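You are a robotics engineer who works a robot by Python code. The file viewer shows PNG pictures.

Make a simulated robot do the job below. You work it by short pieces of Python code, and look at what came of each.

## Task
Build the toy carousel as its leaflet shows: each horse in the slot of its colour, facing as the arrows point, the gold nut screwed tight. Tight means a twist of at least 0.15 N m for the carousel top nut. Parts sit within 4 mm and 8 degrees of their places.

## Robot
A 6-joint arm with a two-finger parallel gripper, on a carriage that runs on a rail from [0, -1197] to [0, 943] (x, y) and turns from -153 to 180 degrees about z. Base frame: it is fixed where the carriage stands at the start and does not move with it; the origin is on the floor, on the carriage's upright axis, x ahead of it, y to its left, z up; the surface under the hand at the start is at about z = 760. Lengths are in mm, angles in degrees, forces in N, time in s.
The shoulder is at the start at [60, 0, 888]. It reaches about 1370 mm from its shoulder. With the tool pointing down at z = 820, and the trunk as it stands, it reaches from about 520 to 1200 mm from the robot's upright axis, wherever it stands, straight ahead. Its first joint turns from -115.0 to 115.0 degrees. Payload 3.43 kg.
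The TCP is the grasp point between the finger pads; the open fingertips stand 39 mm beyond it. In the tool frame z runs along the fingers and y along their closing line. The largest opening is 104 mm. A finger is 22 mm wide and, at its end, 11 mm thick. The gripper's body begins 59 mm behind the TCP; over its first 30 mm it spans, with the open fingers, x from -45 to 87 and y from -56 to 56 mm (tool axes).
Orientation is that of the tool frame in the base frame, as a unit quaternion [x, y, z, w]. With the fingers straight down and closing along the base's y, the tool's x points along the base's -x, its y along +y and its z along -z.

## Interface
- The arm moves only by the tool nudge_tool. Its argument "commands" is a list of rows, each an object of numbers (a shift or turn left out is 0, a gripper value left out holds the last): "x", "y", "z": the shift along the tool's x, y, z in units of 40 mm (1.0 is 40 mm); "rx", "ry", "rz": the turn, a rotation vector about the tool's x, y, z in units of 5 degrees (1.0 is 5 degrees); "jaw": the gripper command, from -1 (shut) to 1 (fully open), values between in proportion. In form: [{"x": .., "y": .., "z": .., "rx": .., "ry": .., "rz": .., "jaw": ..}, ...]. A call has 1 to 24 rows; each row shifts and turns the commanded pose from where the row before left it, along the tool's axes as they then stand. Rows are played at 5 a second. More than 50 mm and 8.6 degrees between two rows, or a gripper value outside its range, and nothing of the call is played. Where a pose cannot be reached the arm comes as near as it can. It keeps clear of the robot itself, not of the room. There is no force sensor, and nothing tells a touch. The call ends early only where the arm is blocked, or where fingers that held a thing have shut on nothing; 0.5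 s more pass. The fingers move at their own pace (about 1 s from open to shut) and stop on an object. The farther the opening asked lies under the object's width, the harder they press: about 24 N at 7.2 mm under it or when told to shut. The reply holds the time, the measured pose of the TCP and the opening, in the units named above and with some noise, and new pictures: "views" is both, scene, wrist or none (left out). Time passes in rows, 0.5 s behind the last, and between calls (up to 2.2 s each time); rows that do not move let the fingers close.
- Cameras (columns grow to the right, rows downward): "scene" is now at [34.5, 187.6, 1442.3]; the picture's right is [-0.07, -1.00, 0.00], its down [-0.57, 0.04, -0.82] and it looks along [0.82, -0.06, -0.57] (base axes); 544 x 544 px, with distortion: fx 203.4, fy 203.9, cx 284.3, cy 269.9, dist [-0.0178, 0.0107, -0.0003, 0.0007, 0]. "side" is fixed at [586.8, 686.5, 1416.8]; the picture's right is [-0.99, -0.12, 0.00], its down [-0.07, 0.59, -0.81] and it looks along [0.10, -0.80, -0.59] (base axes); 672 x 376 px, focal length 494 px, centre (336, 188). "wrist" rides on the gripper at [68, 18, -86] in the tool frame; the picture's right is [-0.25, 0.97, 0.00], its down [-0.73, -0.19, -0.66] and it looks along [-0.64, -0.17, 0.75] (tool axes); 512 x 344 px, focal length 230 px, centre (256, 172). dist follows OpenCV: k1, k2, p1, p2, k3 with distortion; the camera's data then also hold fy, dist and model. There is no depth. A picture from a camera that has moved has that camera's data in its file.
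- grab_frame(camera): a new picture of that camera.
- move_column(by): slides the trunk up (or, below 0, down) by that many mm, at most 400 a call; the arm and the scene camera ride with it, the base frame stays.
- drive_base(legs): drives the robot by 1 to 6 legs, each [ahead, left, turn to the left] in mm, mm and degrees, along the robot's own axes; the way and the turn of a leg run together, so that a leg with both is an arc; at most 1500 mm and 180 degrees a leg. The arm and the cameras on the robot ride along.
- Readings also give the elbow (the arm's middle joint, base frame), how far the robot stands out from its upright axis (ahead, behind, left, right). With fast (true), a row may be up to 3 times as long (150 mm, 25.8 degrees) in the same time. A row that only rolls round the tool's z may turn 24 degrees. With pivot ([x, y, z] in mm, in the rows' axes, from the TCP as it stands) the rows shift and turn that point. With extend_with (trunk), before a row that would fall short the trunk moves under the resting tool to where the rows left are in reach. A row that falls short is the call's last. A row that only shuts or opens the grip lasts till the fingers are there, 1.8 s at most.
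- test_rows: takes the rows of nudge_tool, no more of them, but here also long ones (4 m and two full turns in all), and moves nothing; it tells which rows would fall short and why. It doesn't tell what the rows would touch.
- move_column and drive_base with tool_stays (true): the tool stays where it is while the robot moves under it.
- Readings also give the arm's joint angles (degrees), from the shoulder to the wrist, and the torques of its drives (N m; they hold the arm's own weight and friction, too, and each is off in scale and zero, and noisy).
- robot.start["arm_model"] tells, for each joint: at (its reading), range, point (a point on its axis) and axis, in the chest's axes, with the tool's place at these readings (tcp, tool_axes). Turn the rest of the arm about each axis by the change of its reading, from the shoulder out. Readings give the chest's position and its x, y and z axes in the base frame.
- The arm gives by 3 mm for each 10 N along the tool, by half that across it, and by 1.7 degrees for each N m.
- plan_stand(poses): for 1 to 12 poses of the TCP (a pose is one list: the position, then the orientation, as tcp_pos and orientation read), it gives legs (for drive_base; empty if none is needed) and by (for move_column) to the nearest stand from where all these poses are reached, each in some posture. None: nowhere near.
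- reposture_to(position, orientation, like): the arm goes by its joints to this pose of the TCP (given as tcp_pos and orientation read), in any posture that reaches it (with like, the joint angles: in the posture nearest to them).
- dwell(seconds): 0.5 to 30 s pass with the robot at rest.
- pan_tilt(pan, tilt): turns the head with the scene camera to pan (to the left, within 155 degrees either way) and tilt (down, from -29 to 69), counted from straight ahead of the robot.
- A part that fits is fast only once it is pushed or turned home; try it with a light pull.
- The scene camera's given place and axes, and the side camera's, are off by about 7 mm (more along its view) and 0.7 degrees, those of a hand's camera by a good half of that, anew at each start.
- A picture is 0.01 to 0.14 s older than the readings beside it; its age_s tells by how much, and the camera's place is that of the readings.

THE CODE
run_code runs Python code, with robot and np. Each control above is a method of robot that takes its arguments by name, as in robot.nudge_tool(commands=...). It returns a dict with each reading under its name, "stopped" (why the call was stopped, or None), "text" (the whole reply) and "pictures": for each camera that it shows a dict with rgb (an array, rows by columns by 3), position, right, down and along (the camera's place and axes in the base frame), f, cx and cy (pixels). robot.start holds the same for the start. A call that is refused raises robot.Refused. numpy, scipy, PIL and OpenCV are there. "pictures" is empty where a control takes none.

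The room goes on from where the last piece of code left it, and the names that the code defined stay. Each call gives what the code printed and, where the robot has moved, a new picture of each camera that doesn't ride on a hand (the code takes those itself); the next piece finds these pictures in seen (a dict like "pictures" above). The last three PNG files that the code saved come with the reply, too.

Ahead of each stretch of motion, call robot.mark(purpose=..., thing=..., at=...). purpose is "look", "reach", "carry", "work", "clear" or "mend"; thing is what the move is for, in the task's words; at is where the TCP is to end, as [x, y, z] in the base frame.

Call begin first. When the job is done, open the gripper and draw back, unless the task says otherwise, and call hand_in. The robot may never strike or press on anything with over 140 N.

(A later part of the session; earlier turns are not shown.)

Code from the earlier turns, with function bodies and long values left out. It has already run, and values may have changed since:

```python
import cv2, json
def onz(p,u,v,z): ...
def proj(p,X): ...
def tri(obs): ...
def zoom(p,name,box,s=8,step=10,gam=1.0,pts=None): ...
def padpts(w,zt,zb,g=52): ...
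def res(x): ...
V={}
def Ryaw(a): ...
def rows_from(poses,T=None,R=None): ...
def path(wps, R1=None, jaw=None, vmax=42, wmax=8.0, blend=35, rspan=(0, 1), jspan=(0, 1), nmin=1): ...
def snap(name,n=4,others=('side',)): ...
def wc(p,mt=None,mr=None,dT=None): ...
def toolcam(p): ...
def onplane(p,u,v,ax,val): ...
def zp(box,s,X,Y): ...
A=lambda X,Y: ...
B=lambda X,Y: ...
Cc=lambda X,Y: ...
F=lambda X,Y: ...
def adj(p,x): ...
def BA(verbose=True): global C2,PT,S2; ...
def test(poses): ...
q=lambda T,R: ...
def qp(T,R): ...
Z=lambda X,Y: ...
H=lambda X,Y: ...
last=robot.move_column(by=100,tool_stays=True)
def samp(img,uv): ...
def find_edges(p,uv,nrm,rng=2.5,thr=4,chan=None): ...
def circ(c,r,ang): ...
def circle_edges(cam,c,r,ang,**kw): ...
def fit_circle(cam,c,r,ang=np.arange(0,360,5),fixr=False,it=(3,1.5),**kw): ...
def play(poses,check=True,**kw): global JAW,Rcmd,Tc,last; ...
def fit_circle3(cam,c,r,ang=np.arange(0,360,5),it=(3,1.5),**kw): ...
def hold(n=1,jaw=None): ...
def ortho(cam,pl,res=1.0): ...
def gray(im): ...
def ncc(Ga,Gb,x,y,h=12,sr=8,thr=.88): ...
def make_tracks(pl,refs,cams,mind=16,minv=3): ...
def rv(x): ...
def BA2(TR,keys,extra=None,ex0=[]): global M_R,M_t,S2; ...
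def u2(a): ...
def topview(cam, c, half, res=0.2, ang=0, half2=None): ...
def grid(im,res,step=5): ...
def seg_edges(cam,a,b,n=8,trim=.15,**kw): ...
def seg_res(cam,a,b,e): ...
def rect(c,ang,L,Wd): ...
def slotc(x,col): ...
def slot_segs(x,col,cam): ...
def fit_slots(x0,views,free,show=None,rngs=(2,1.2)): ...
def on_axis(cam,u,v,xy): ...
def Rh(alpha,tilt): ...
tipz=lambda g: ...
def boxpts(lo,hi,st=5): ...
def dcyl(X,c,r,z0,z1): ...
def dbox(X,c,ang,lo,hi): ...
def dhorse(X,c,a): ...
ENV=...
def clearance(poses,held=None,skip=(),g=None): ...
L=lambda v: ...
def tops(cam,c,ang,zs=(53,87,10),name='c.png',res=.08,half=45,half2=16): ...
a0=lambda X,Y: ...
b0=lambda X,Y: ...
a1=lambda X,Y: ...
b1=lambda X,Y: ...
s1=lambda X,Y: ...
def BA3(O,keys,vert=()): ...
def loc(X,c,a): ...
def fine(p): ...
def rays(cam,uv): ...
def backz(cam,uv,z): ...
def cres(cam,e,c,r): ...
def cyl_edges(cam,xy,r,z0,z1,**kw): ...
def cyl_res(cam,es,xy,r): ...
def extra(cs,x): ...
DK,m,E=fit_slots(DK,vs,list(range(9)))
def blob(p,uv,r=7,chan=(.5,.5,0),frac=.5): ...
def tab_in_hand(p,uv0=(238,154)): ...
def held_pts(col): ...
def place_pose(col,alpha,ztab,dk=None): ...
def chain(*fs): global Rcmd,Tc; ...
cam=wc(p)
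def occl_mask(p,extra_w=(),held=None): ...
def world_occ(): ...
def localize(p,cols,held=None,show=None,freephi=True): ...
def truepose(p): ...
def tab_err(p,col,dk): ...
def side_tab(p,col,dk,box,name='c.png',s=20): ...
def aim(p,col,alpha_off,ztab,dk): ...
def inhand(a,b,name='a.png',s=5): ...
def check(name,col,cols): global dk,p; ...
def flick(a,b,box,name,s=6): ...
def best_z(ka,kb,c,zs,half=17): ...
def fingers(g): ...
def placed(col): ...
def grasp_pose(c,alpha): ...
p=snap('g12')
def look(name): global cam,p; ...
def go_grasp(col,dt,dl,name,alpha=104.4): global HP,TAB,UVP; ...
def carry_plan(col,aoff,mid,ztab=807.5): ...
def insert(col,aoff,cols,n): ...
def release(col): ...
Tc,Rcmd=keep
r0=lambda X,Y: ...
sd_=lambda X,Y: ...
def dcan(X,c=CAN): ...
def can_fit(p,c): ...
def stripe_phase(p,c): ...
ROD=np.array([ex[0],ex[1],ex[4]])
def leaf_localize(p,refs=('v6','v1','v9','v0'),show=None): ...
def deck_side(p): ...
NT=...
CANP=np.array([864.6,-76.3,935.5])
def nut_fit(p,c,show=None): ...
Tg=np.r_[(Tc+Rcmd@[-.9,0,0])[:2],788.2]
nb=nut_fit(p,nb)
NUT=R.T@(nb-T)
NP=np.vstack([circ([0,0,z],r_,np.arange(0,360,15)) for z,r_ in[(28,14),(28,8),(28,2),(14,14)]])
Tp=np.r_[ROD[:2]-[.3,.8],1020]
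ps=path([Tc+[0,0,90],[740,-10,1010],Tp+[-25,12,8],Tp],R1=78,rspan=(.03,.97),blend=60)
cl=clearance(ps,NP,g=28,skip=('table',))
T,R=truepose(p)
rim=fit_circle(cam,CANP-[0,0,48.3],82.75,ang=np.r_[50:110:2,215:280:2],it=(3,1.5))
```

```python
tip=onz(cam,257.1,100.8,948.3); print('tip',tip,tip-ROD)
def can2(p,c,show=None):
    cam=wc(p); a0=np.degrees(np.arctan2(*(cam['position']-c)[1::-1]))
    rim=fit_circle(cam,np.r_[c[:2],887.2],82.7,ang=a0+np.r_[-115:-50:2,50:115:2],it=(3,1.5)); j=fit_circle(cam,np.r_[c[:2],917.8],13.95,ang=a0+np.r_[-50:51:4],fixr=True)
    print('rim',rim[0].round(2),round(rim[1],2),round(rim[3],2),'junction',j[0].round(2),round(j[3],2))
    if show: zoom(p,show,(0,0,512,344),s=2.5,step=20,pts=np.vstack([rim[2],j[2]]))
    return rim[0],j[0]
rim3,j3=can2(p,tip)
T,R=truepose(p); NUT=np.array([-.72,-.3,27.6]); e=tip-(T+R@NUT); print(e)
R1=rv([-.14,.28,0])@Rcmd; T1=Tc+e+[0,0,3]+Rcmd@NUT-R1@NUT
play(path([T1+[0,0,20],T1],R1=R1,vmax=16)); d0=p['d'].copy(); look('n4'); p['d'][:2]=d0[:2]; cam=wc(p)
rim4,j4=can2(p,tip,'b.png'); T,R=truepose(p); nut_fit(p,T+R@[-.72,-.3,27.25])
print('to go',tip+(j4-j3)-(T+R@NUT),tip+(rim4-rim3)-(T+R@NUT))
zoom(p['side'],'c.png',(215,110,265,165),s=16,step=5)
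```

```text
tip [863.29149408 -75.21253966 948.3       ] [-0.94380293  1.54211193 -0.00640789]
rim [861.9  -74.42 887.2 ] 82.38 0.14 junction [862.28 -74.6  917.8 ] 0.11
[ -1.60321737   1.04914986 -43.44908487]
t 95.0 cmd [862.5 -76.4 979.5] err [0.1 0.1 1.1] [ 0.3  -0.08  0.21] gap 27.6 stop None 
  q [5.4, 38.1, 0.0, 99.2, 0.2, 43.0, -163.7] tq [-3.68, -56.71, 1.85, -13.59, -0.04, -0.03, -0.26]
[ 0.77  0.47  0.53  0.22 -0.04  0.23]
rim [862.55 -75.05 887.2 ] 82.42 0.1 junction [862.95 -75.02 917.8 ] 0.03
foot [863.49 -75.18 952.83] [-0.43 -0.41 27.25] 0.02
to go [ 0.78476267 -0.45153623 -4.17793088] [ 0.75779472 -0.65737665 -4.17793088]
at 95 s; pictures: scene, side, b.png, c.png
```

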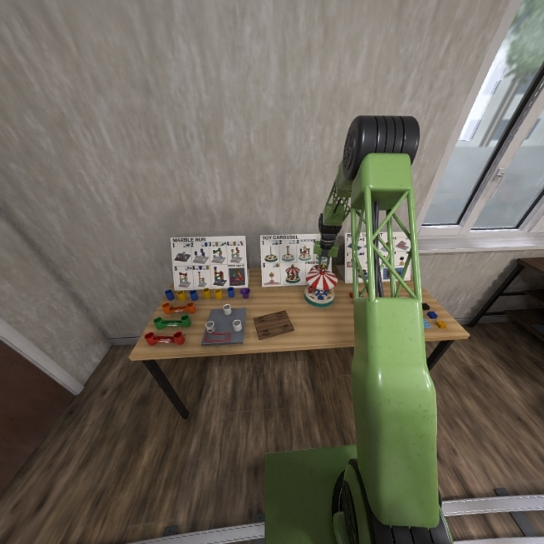

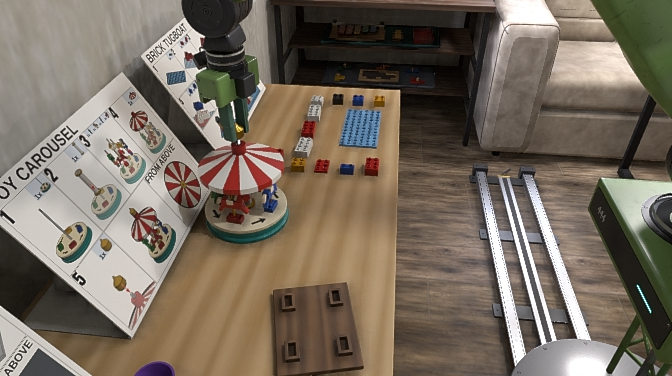

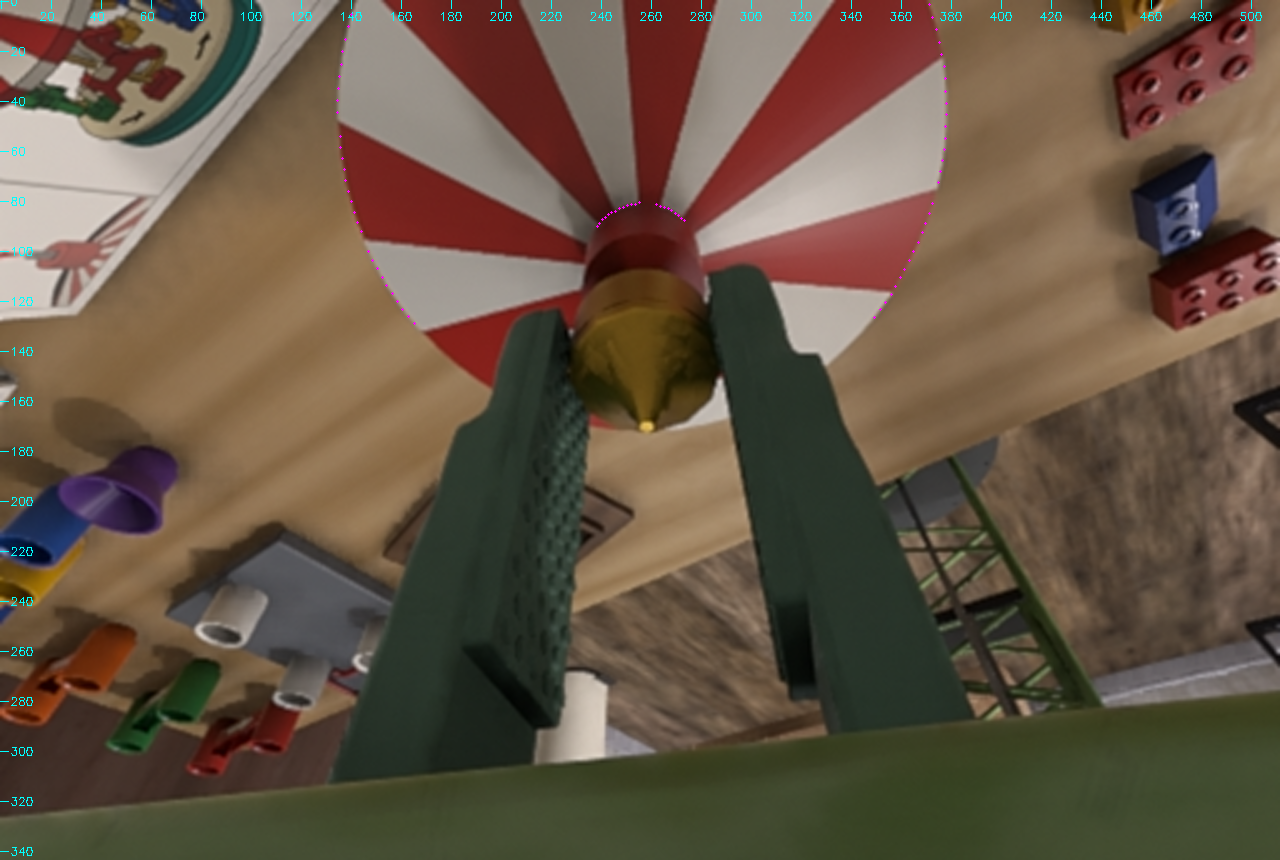

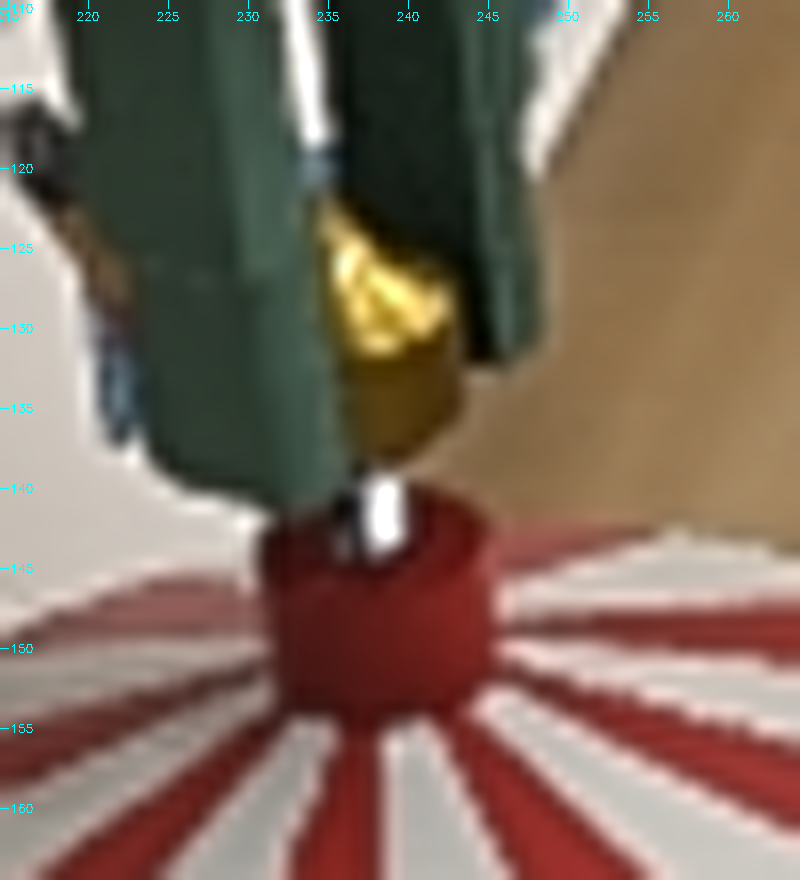

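```python
RIM=np.r_[ROD[:2]+(rim3-tip)[:2],887.2]
def can_loc(name,show=None):
    global p,cam
    p=snap(name); p['d']=np.r_[p['Tm']-Tc,fine(p)]; cam=wc(p); a0=np.degrees(np.arctan2(*(cam['position']-RIM)[1::-1]))
    c,e,m=fit_circle3(cam,RIM,82.4,ang=a0+np.r_[-115:-45:2,45:115:2],it=(5,2,1.2)); p['d'][:3]-=c-RIM; cam=wc(p); T,R=truepose(p)
    print(name,'TCP',T.round(2),'d',p['d'].round(2),'res',round(m,2),'deck',deck_side(p)[0][:2]); nut_fit(p,T+R@[-.6,-.3,27.25])
    if show: zoom(p,show,(0,0,512,344),s=2.5,step=20,pts=e)
    return T
T1=Tc+[.6,-.5,0]
play([(T1-[0,0,dz],Rcmd,None) for dz in(2,4.5,6.5,8)]); can_loc('n5')
zoom(p['side'],'c.png',(215,110,265,165),s=12,step=5)
```

```text
t 96.2 cmd [863.1 -76.9 971.5] err [ 0.8  1.8 -0.6] [0.21 0.06 0.1 ] gap 27.6 stop None 
  q [5.4, 38.6, 0.0, 99.5, 0.0, 42.3, -163.6] tq [-1.97, -58.76, 1.53, -12.97, -0.11, 0.22, -0.14]
n5 TCP [863.94 -76.88 970.88] d [ 0.88  0.05 -0.67  0.18  0.01  0.17] res 0.12 deck [863.44 -75.02]
foot [863.61 -76.45 943.63] [-0.34 -0.32 27.25] 0.05
at 96 s; pictures: scene, side, c.png
```

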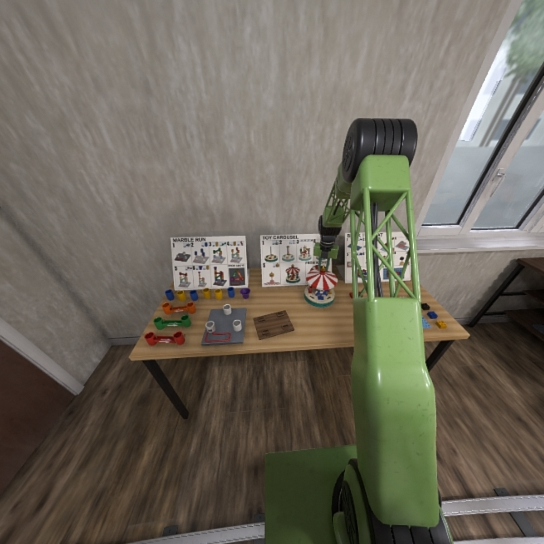

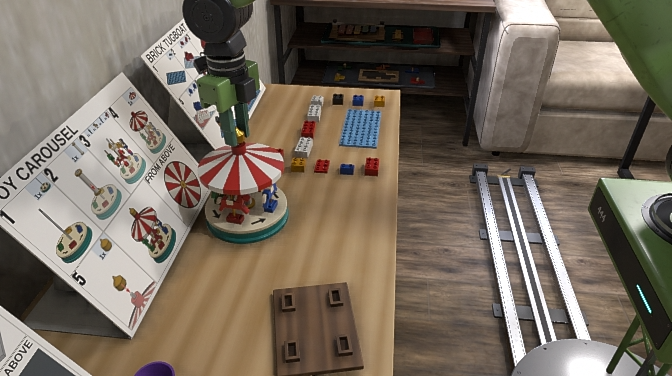

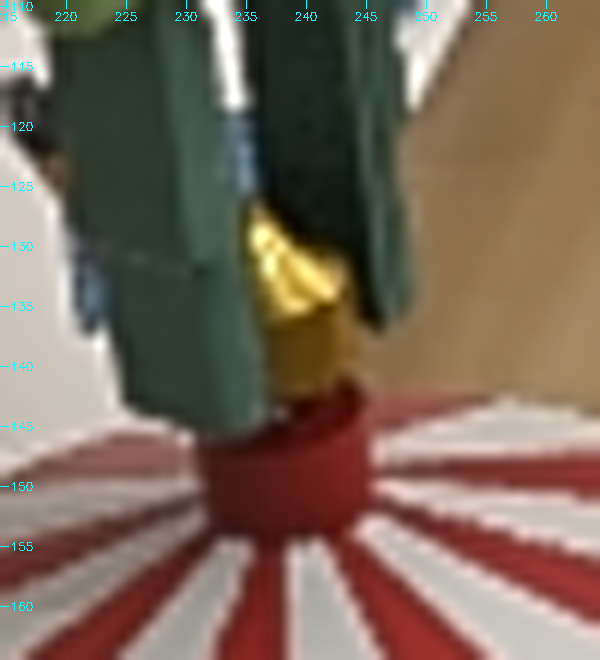

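```python
T1=Tc+[.3,0,0]
play([(T1-[0,0,dz],Rcmd,None) for dz in(2,4)]); can_loc('n6')
zoom(p['side'],'c.png',(215,110,265,165),s=12,step=5)
```

```text
t 96.8 cmd [863.4 -76.9 967.5] err [0.5 1.8 3.4] [0.21 0.06 0.1 ] gap 27.6 stop None 
  q [5.4, 38.6, 0.0, 99.4, 0.0, 42.3, -163.6] tq [0.47, -50.61, 4.59, -12.19, -0.32, 0.08, -0.07]
n6 TCP [863.9  -76.9  970.84] d [ 0.53  0.04  3.29  0.22 -0.02  0.15] res 0.12 deck [863.46 -75.02]
foot [863.57 -76.47 943.59] [-0.34 -0.29 27.25] 0.06
at 97 s; pictures: scene, side, c.png
```

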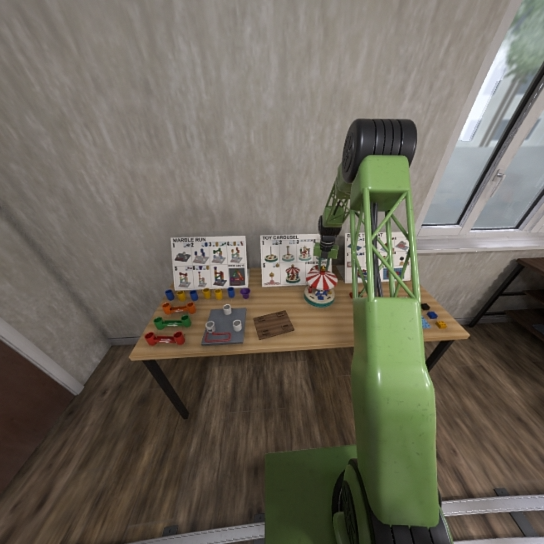

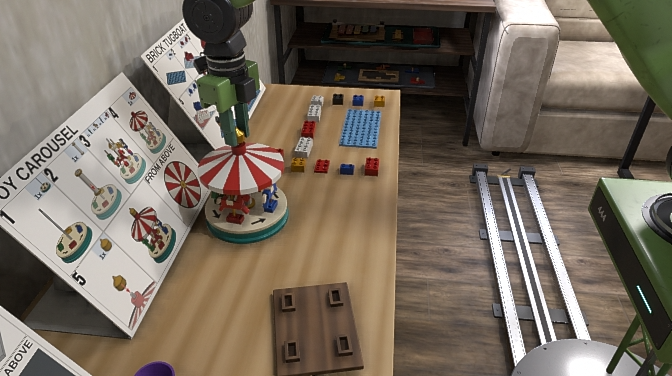

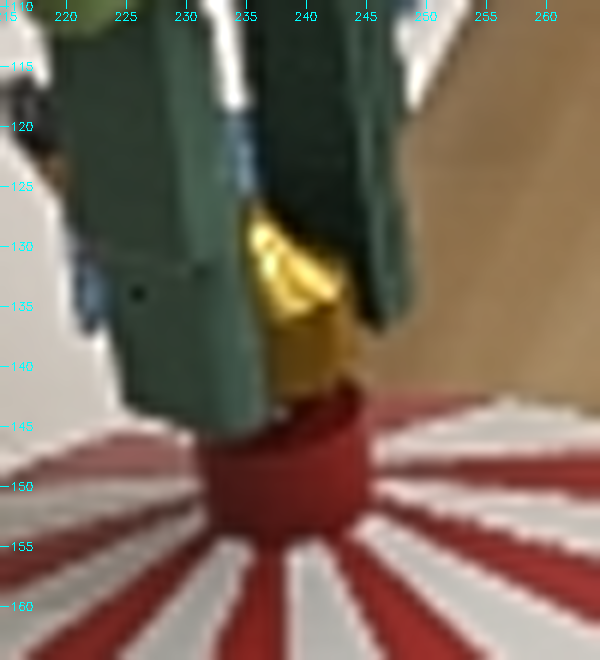

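```python
def spin(deg,dz=0,jaw=None,step=23.5):
    n=int(np.ceil(abs(deg)/step))+1; v=np.ones(n); v[[0,-1]]=.5; f=np.cumsum(v)/v.sum()
    return [(Tc+[0,0,dz*k],Rcmd@rv([0,0,deg*k]),jaw) for k in f]
def base_pose(p):
    x,m,E=fit_slots(DK,[(dict(S2,rgb=p['side']['rgb']),['red','blue'])],[2],rngs=(1,.8)); return round(x[2],2)
robot.mark(purpose='work',thing='gold nut',at=[float(Tc[0]),float(Tc[1]),963])
play(spin(164)); can_loc('n7','b.png'); print(stripe_phase(p,CANP))
flick(V['n6']['side'],p['side'],(190,110,300,250),'c.png')
```

```text
t 99.2 cmd [863.4 -76.9 967.5] err [2.4 1.  3. ] [ 0.14 -0.28  0.27] gap 27.6 stop None 
  q [5.4, 38.6, 0.0, 99.5, 0.0, 41.9, 0.4] tq [-0.65, -55.68, 3.48, -10.14, 0.06, 0.4, -0.48]
n7 TCP [862.01 -75.77 970.04] d [-1.35  1.17  2.49  0.01 -0.34  0.09] res 0.12 deck [863.48 -74.99]
foot [862.46 -76.18 942.79] [-0.45 -0.3  27.25] 0.05
37.12412939948285
at 99 s; pictures: scene, side, b.png, c.png
```

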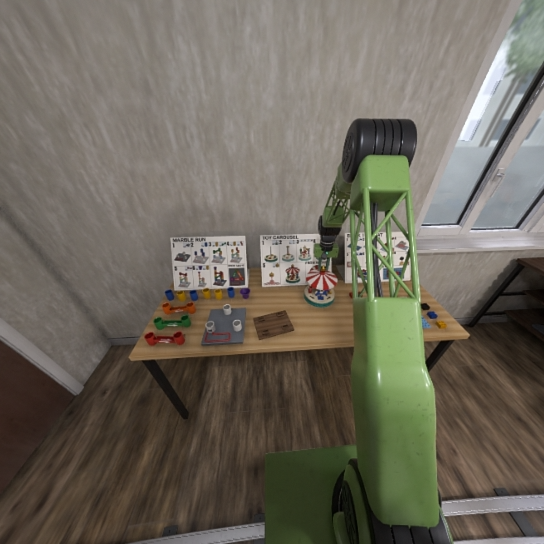

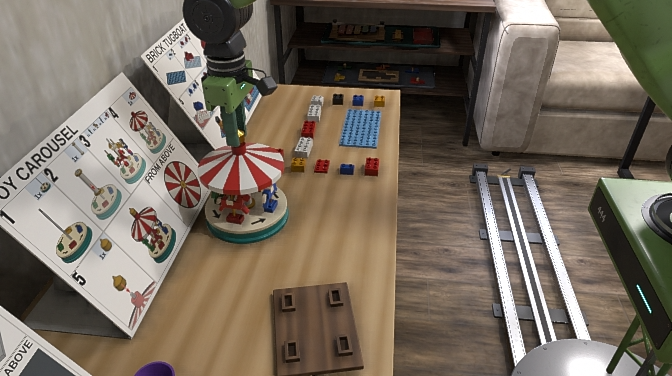

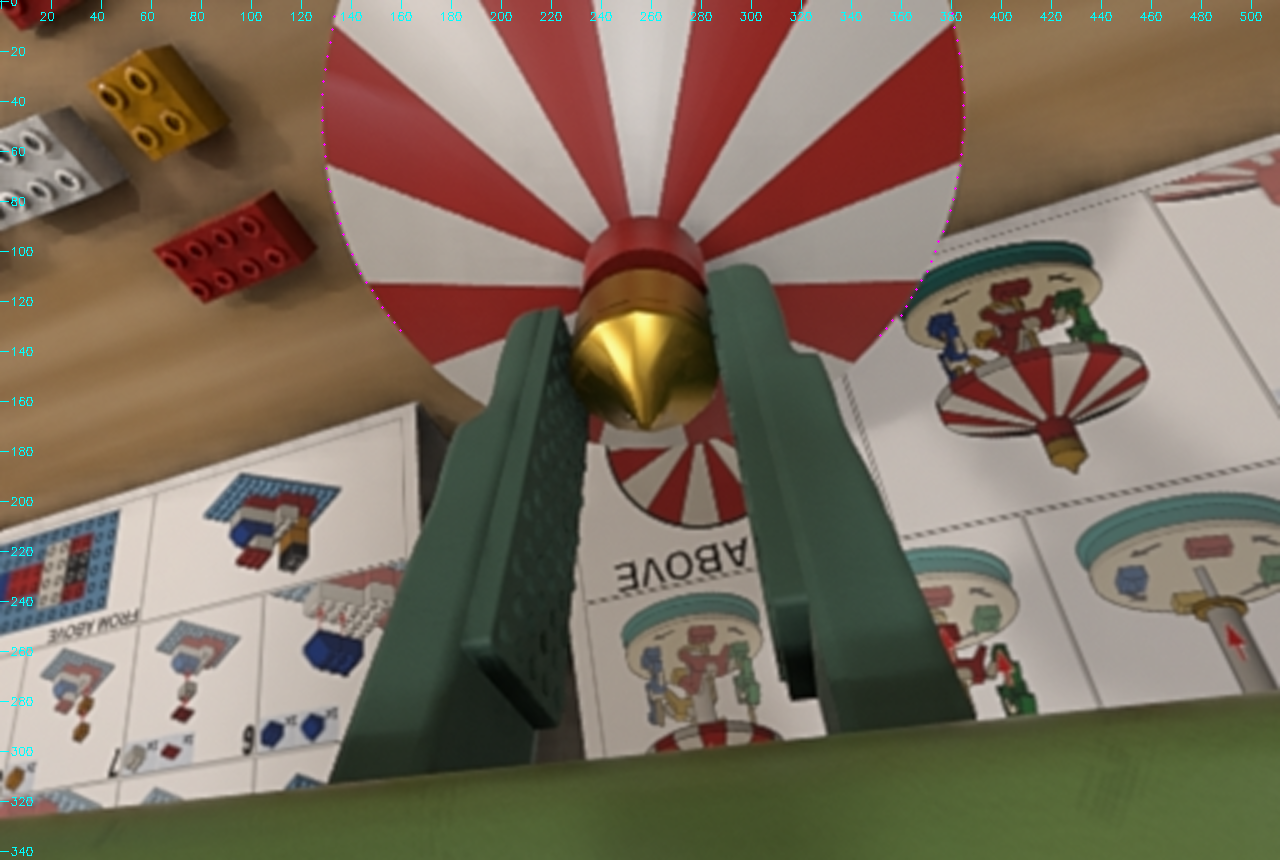

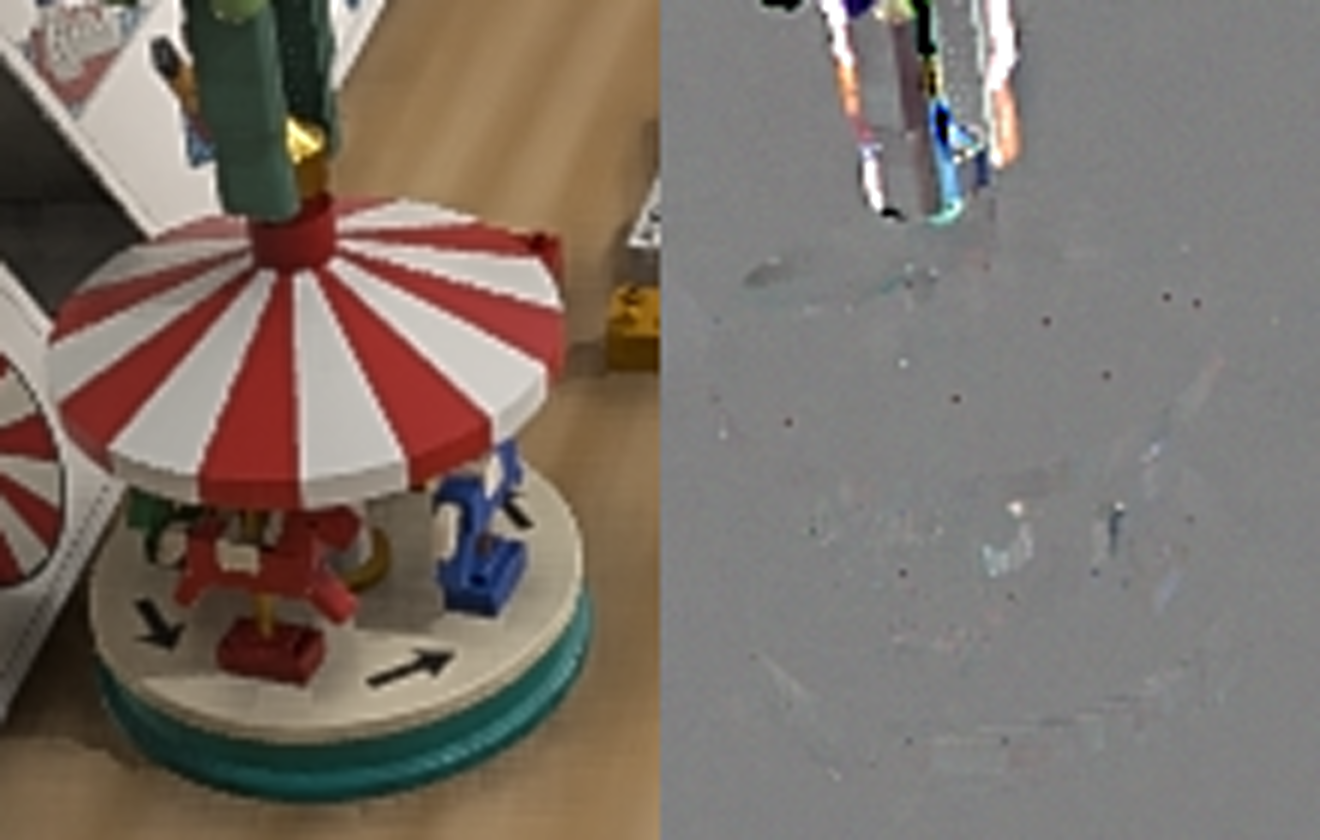

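```python
leaf_localize(p); T,R=truepose(p); print(T); can2(p,ROD)
play(spin(164,-.6),fast=True); can_loc('n8','b.png')
flick(V['n7']['side'],p['side'],(190,110,300,250),'c.png')
```

```text
leaflet loc [ 0.65  0.56  3.17  0.08 -0.24  0.37] read [ 2.43  1.04  2.95  0.01 -0.34  0.09] 75 0.055
[864.0145509  -76.38228961 970.71971455]
rim [864.71 -76.5  887.2 ] 82.67 0.17 junction [864.22 -76.41 917.8 ] 0.04
t 101.6 cmd [863.4 -76.9 966.9] err [1.2 1.3 2.2] [ 0.13 -0.17  0.21] gap 27.6 stop None 
  q [5.4, 38.6, 0.0, 99.6, 0.0, 41.9, 164.4] tq [-3.69, -54.52, 0.98, -13.83, 0.29, 0.84, -0.47]
n8 TCP [864.12 -76.22 969.67] d [ 0.75  0.72  2.73  0.12 -0.15  0.25] res 0.14 deck [863.48 -74.97]
foot [863.6  -76.08 942.43] [-0.43 -0.23 27.25] 0.07
at 102 s; pictures: scene, side, b.png, c.png
```

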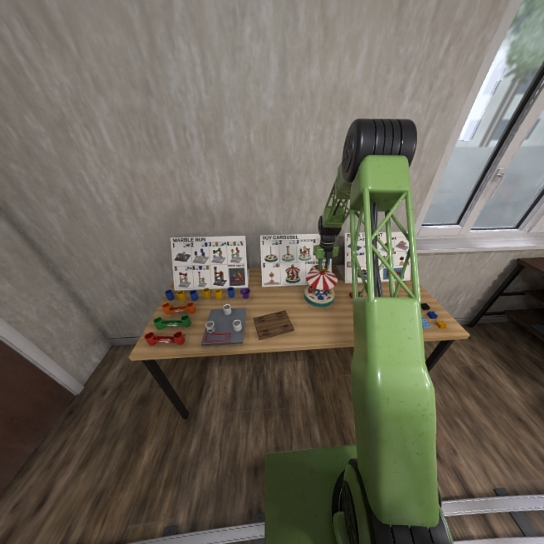

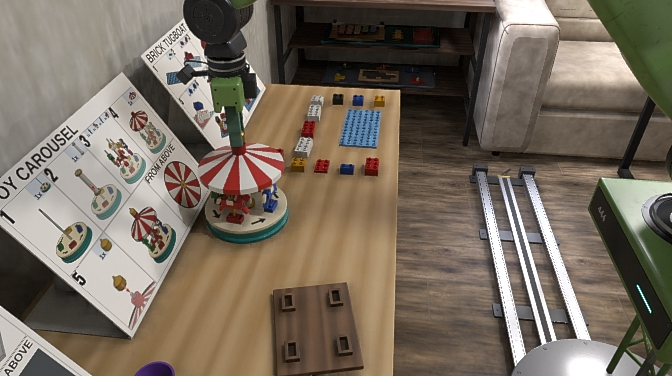

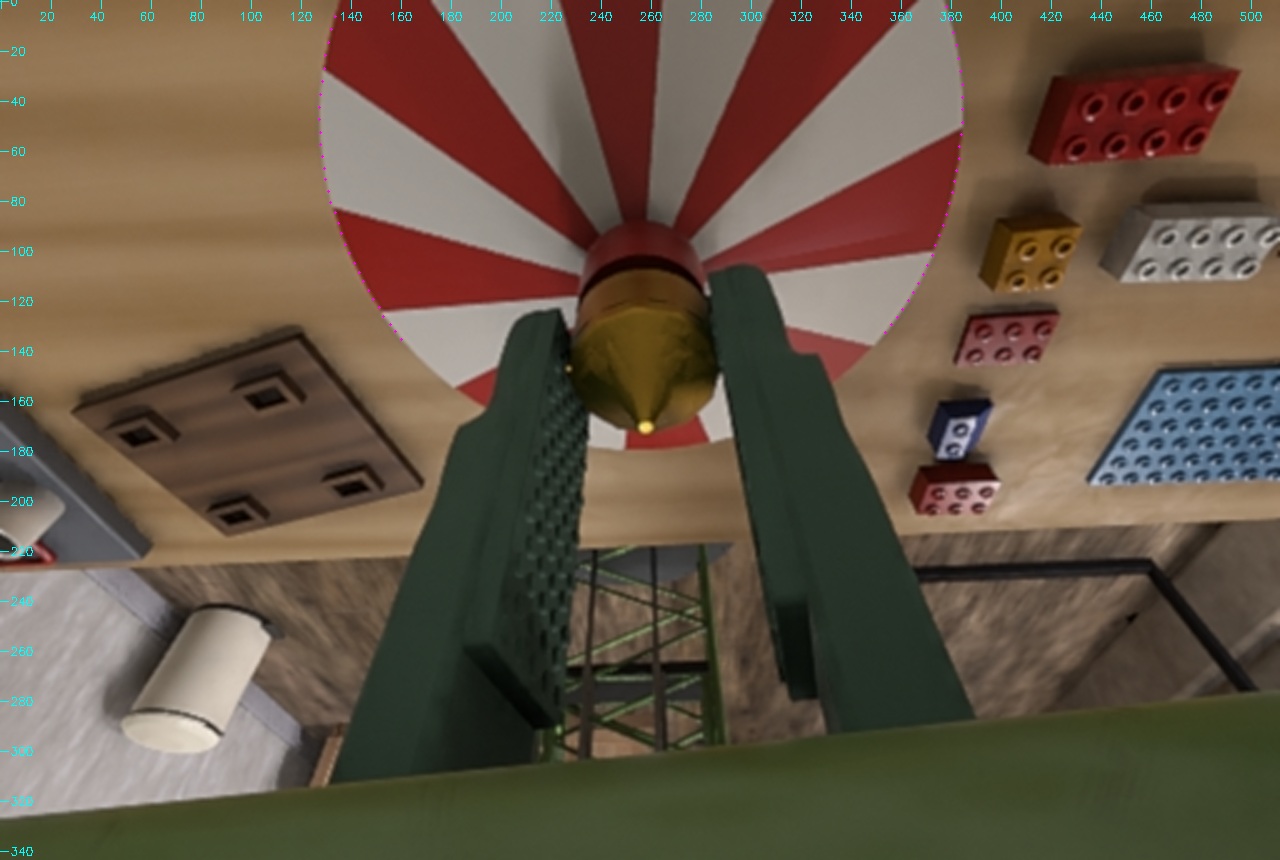

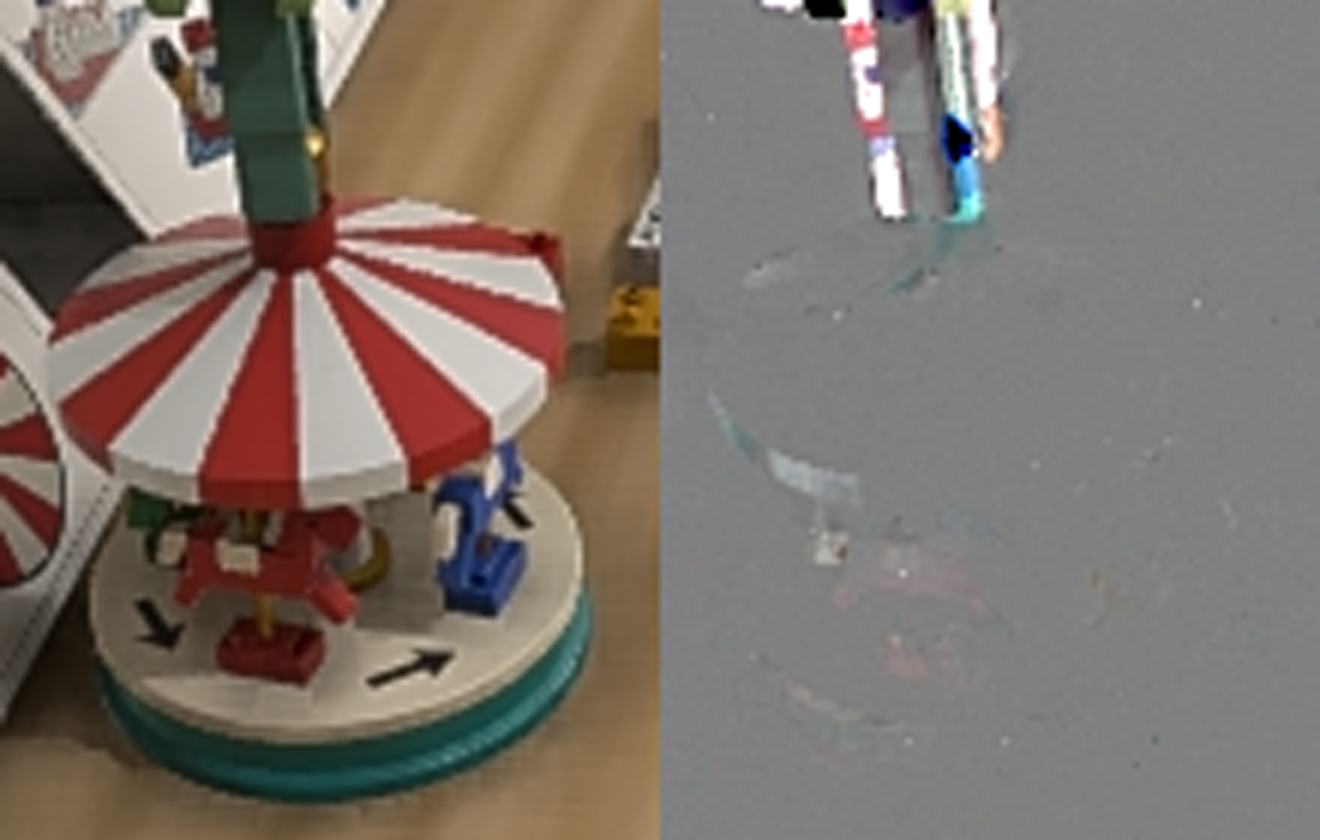

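```python
def rewind(deg=328,rise=0):
    pre=[(Tc+[0,0,rise],Rcmd,None)] if abs(rise)>.3 else []
    ps=chain(*([lambda:pre] if pre else []),lambda:hold(1,36),lambda:spin(-deg),lambda:hold(1),lambda:hold(1,0))
    play(ps)
def stroke(deg=328,feed=1.14,pre=1.0,keep=False):
    ps=spin(deg,-feed); n=len(ps)
    ps=[(T-[0,0,pre*(1 if (keep or i<n-1) else 0)],R,j) for i,(T,R,j) in enumerate(ps)]
    play(ps,fast=True)
robot.mark(purpose='work',thing='gold nut',at=[float(Tc[0]),float(Tc[1]),963])
rewind(rise=2.5); can_loc('n9'); zoom(p,'a.png',(205,70,305,180),s=7)
assert 26<p['gap']<29
stroke(); can_loc('n10'); zoom(p,'b.png',(205,70,305,180),s=7)
flick(V['n8']['side'],p['side'],(190,110,300,250),'c.png')
```

```text
t 107.0 cmd [863.4 -76.9 969.4] err [ 1.3  1.5 -0.8] [-0.06 -0.12  0.32] gap 27.6 stop None 
  q [5.3, 38.6, 0.0, 99.6, -0.4, 42.0, -163.3] tq [0.07, -60.25, 0.5, -13.36, -0.14, 0.11, 0.04]
n9 TCP [864.07 -76.86 968.99] d [ 0.71  0.08 -0.46 -0.06 -0.03  0.23] res 0.12 deck [863.49 -75.08]
foot [863.39 -76.3  941.74] [-0.77 -0.4  27.25] 0.05
t 111.4 cmd [863.4 -76.9 968.3] err [1.2 1.  1.2] [ 0.12 -0.05  0.1 ] gap 27.6 stop None 
  q [5.4, 38.7, 0.0, 99.6, 0.0, 41.9, 164.4] tq [-4.25, -60.71, 0.48, -15.82, 0.29, 0.05, -0.07]
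n10 TCP [864.25 -76.43 967.79] d [ 0.88  0.51 -0.52  0.29 -0.04  0.23] res 0.14 deck [863.44 -74.98]
foot [863.25 -76.2  940.54] [-0.85 -0.32 27.25] 0.08
at 111 s; pictures: scene, side, a.png, b.png, c.png
```

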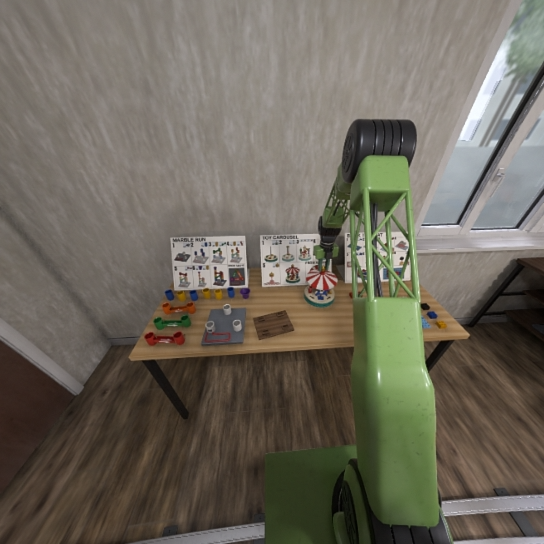

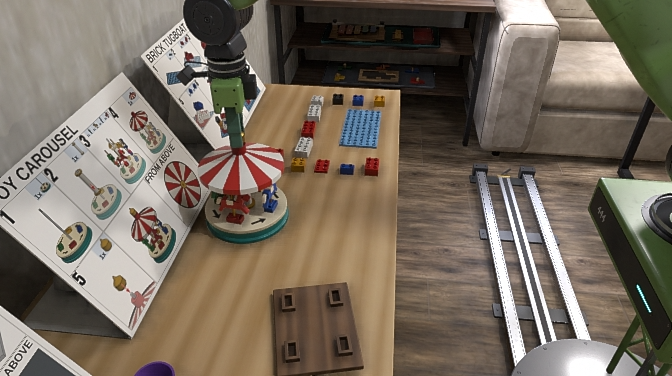

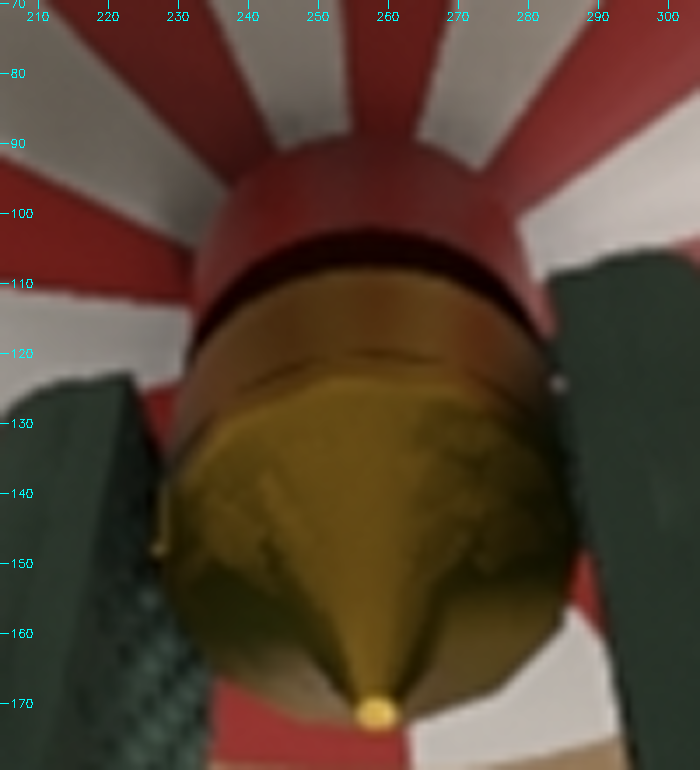

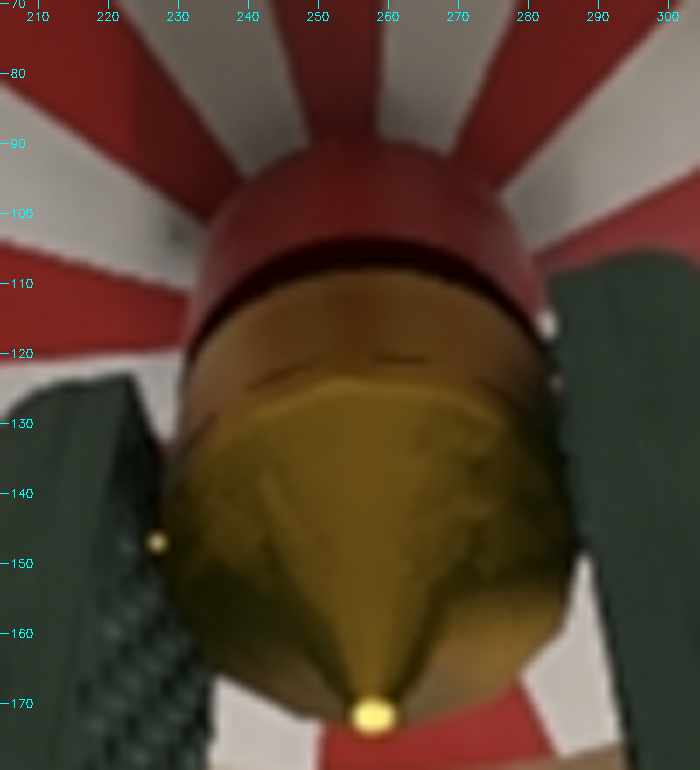

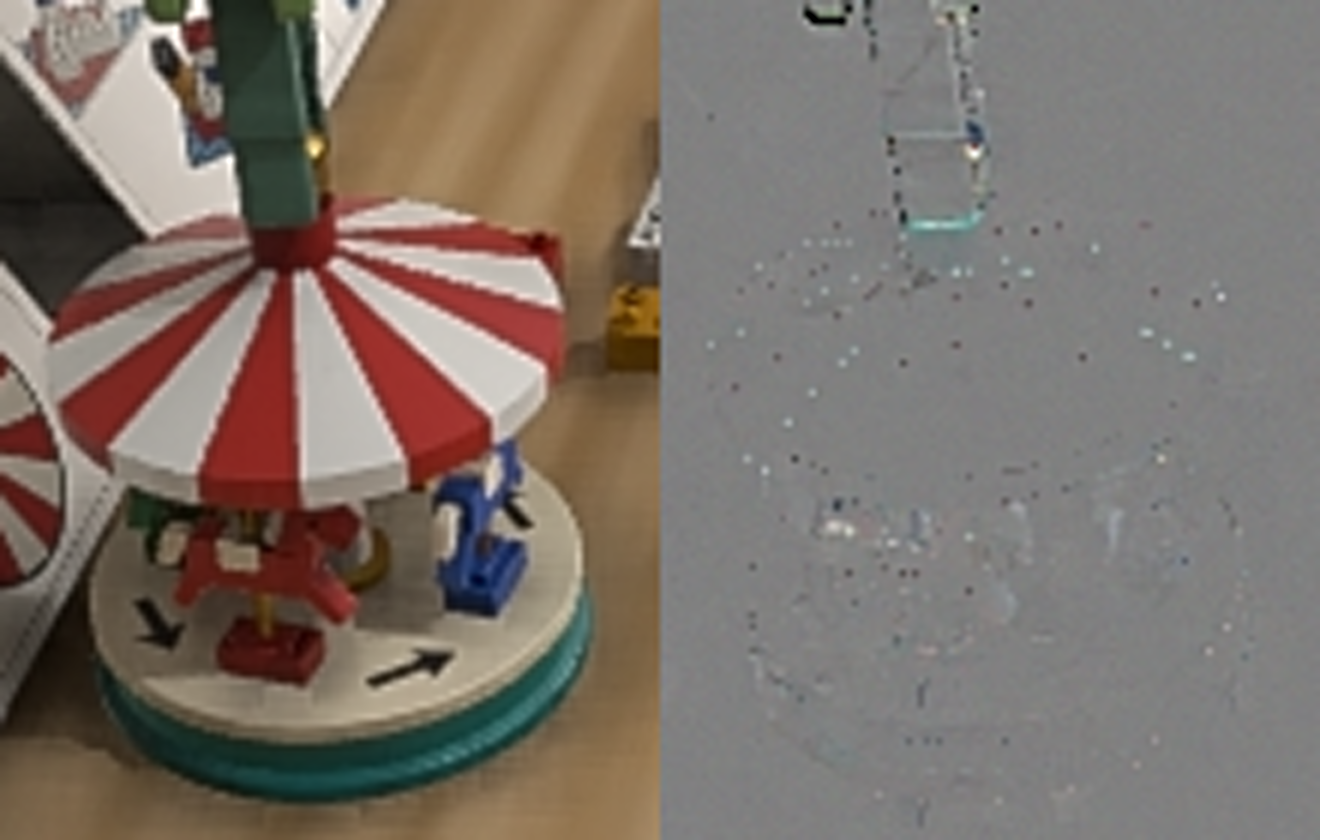

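```python
def band(p):
    v=np.arange(92,115,.1); a=samp(p['rgb'].astype(float),np.stack(np.meshgrid(np.arange(254,261.),v),-1)).mean(1)[:,0]; i=a.argmin()
    up=a[max(0,i-50):i].max(); dn=a[i:i+50].max()
    return round((np.sum(a[max(0,i-50):i]<(up+a[i])/2)+np.sum(a[i:i+50]<(dn+a[i])/2))*.1,1)
def moved(a,b):
    A_,B_=[cv2.GaussianBlur(q_['side']['rgb'][160:245,200:290].astype(np.float32),(0,0),.7) for q_ in(a,b)]; return round(float(np.percentile(np.abs(A_-B_),99)),1)
print(band(V['n8']),band(V['n10']),moved(V['n8'],V['n10']))
for i in range(3):
    prev=p; rewind(rise=.6 if i==0 else 0); z0=can_loc(f's{i}a')[2]; assert 26<p['gap']<29
    stroke(); z1=can_loc(f's{i}b')[2]; print('advance',round(z0-z1,2),'gap px',band(p),'moved',moved(prev,p))
    if z0-z1<.8 or moved(prev,p)>25: break
zoom(p,'b.png',(205,70,305,180),s=7)
flick(V['n8']['side'],p['side'],(190,110,300,250),'c.png')
```

```text
5.5 4.8 6.0
t 116.8 cmd [863.4 -76.9 968.9] err [1.6 1.1 0.7] [ 0.05 -0.15  0.32] gap 27.4 stop None 
  q [5.3, 38.7, 0.0, 99.6, -0.3, 41.9, -163.5] tq [-1.47, -58.76, 0.31, -15.26, 0.07, 0.12, -0.04]
s0a TCP [864.53 -76.87 967.79] d [ 1.16  0.07 -1.12 -0.05 -0.1   0.26] res 0.12 deck [863.44 -74.98]
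foot [863.34 -76.1  940.54] [-1.34 -0.39 27.25] 0.05
t 121.2 cmd [863.4 -76.9 967.8] err [ 1.4  1.  -1.2] [ 0.15 -0.39  0.21] gap 27.4 stop None 
  q [5.4, 38.7, 0.0, 99.8, 0.1, 41.4, 164.3] tq [-4.53, -61.2, 0.86, -16.04, -0.22, 0.39, 0.17]
s0b TCP [864.71 -76.25 966.68] d [ 1.35  0.69 -1.09  0.27 -0.2   0.15] res 0.11 deck [863.39 -75.04]
foot [863.27 -76.11 939.43] [-1.37 -0.32 27.25] 0.05
advance 1.11 gap px 3.7 moved 7.7
t 126.5 cmd [863.4 -76.9 967.8] err [ 1.4  1.7 -0.1] [-0.2  -0.21  0.44] gap 28.0 stop None 
  q [5.3, 38.7, 0.0, 99.6, -0.4, 41.8, -163.3] tq [0.98, -58.18, 0.56, -16.57, -0.22, 0.19, -0.12]
s1a TCP [864.36 -76.81 967.54] d [ 1.    0.13 -0.23 -0.16 -0.17  0.35] res 0.11 deck [863.34 -75.12]
foot [863.59 -76.42 940.29] [-0.87 -0.23 27.25] 0.06
t 130.9 cmd [863.4 -76.9 966.6] err [1.  1.7 1.9] [ 0.11  0.06 -0.02] gap 28.0 stop None 
  q [5.4, 38.9, 0.0, 99.6, -0.1, 41.9, 164.6] tq [0.25, -58.6, 1.82, -12.68, -0.03, 0.29, 0.01]
s1b TCP [864.59 -76.1  966.34] d [ 1.22  0.84 -0.29  0.11 -0.04  0.02] res 0.13 deck [863.29 -75.11]
foot [863.59 -76.12 939.1 ] [-0.87 -0.15 27.25] 0.08
advance 1.19 gap px 2.9 moved 6.7
t 136.1 cmd [863.4 -76.9 966.6] err [1.  0.8 0.7] [-0.04 -0.01  0.32] gap 28.0 stop None 
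  q [5.4, 38.8, 0.0, 99.7, -0.2, 41.6, -163.6] tq [-3.36, -62.82, 1.51, -16.82, 0.21, 0.17, -0.08]
s2a TCP [863.94 -76.94 965.59] d [ 0.57 -0.   -1.04  0.09 -0.28  0.45] res 0.12 deck [863.38 -75.01]
foot [863.09 -76.42 938.34] [-0.99 -0.19 27.25] 0.07
t 140.4 cmd [863.4 -76.9 965.5] err [ 0.4  1.2 -2.6] [ 0.02 -0.18  0.44] gap 28.0 stop None 
  q [5.3, 39.0, 0.0, 99.7, 0.0, 41.4, 164.2] tq [-0.51, -59.44, -1.88, -15.32, 0.39, 0.59, -0.15]
s2b TCP [858.97 -77.43 963.15] d [-4.39 -0.49 -2.33  0.2  -0.05  0.4 ] res 0.11 deck [866.7  -78.41]
foot [856.3  -76.87 935.91] [-2.43 -0.98 27.26] 0.2
advance 2.44 gap px 2.6 moved 115.0
at 140 s; pictures: scene, side, b.png, c.png
```

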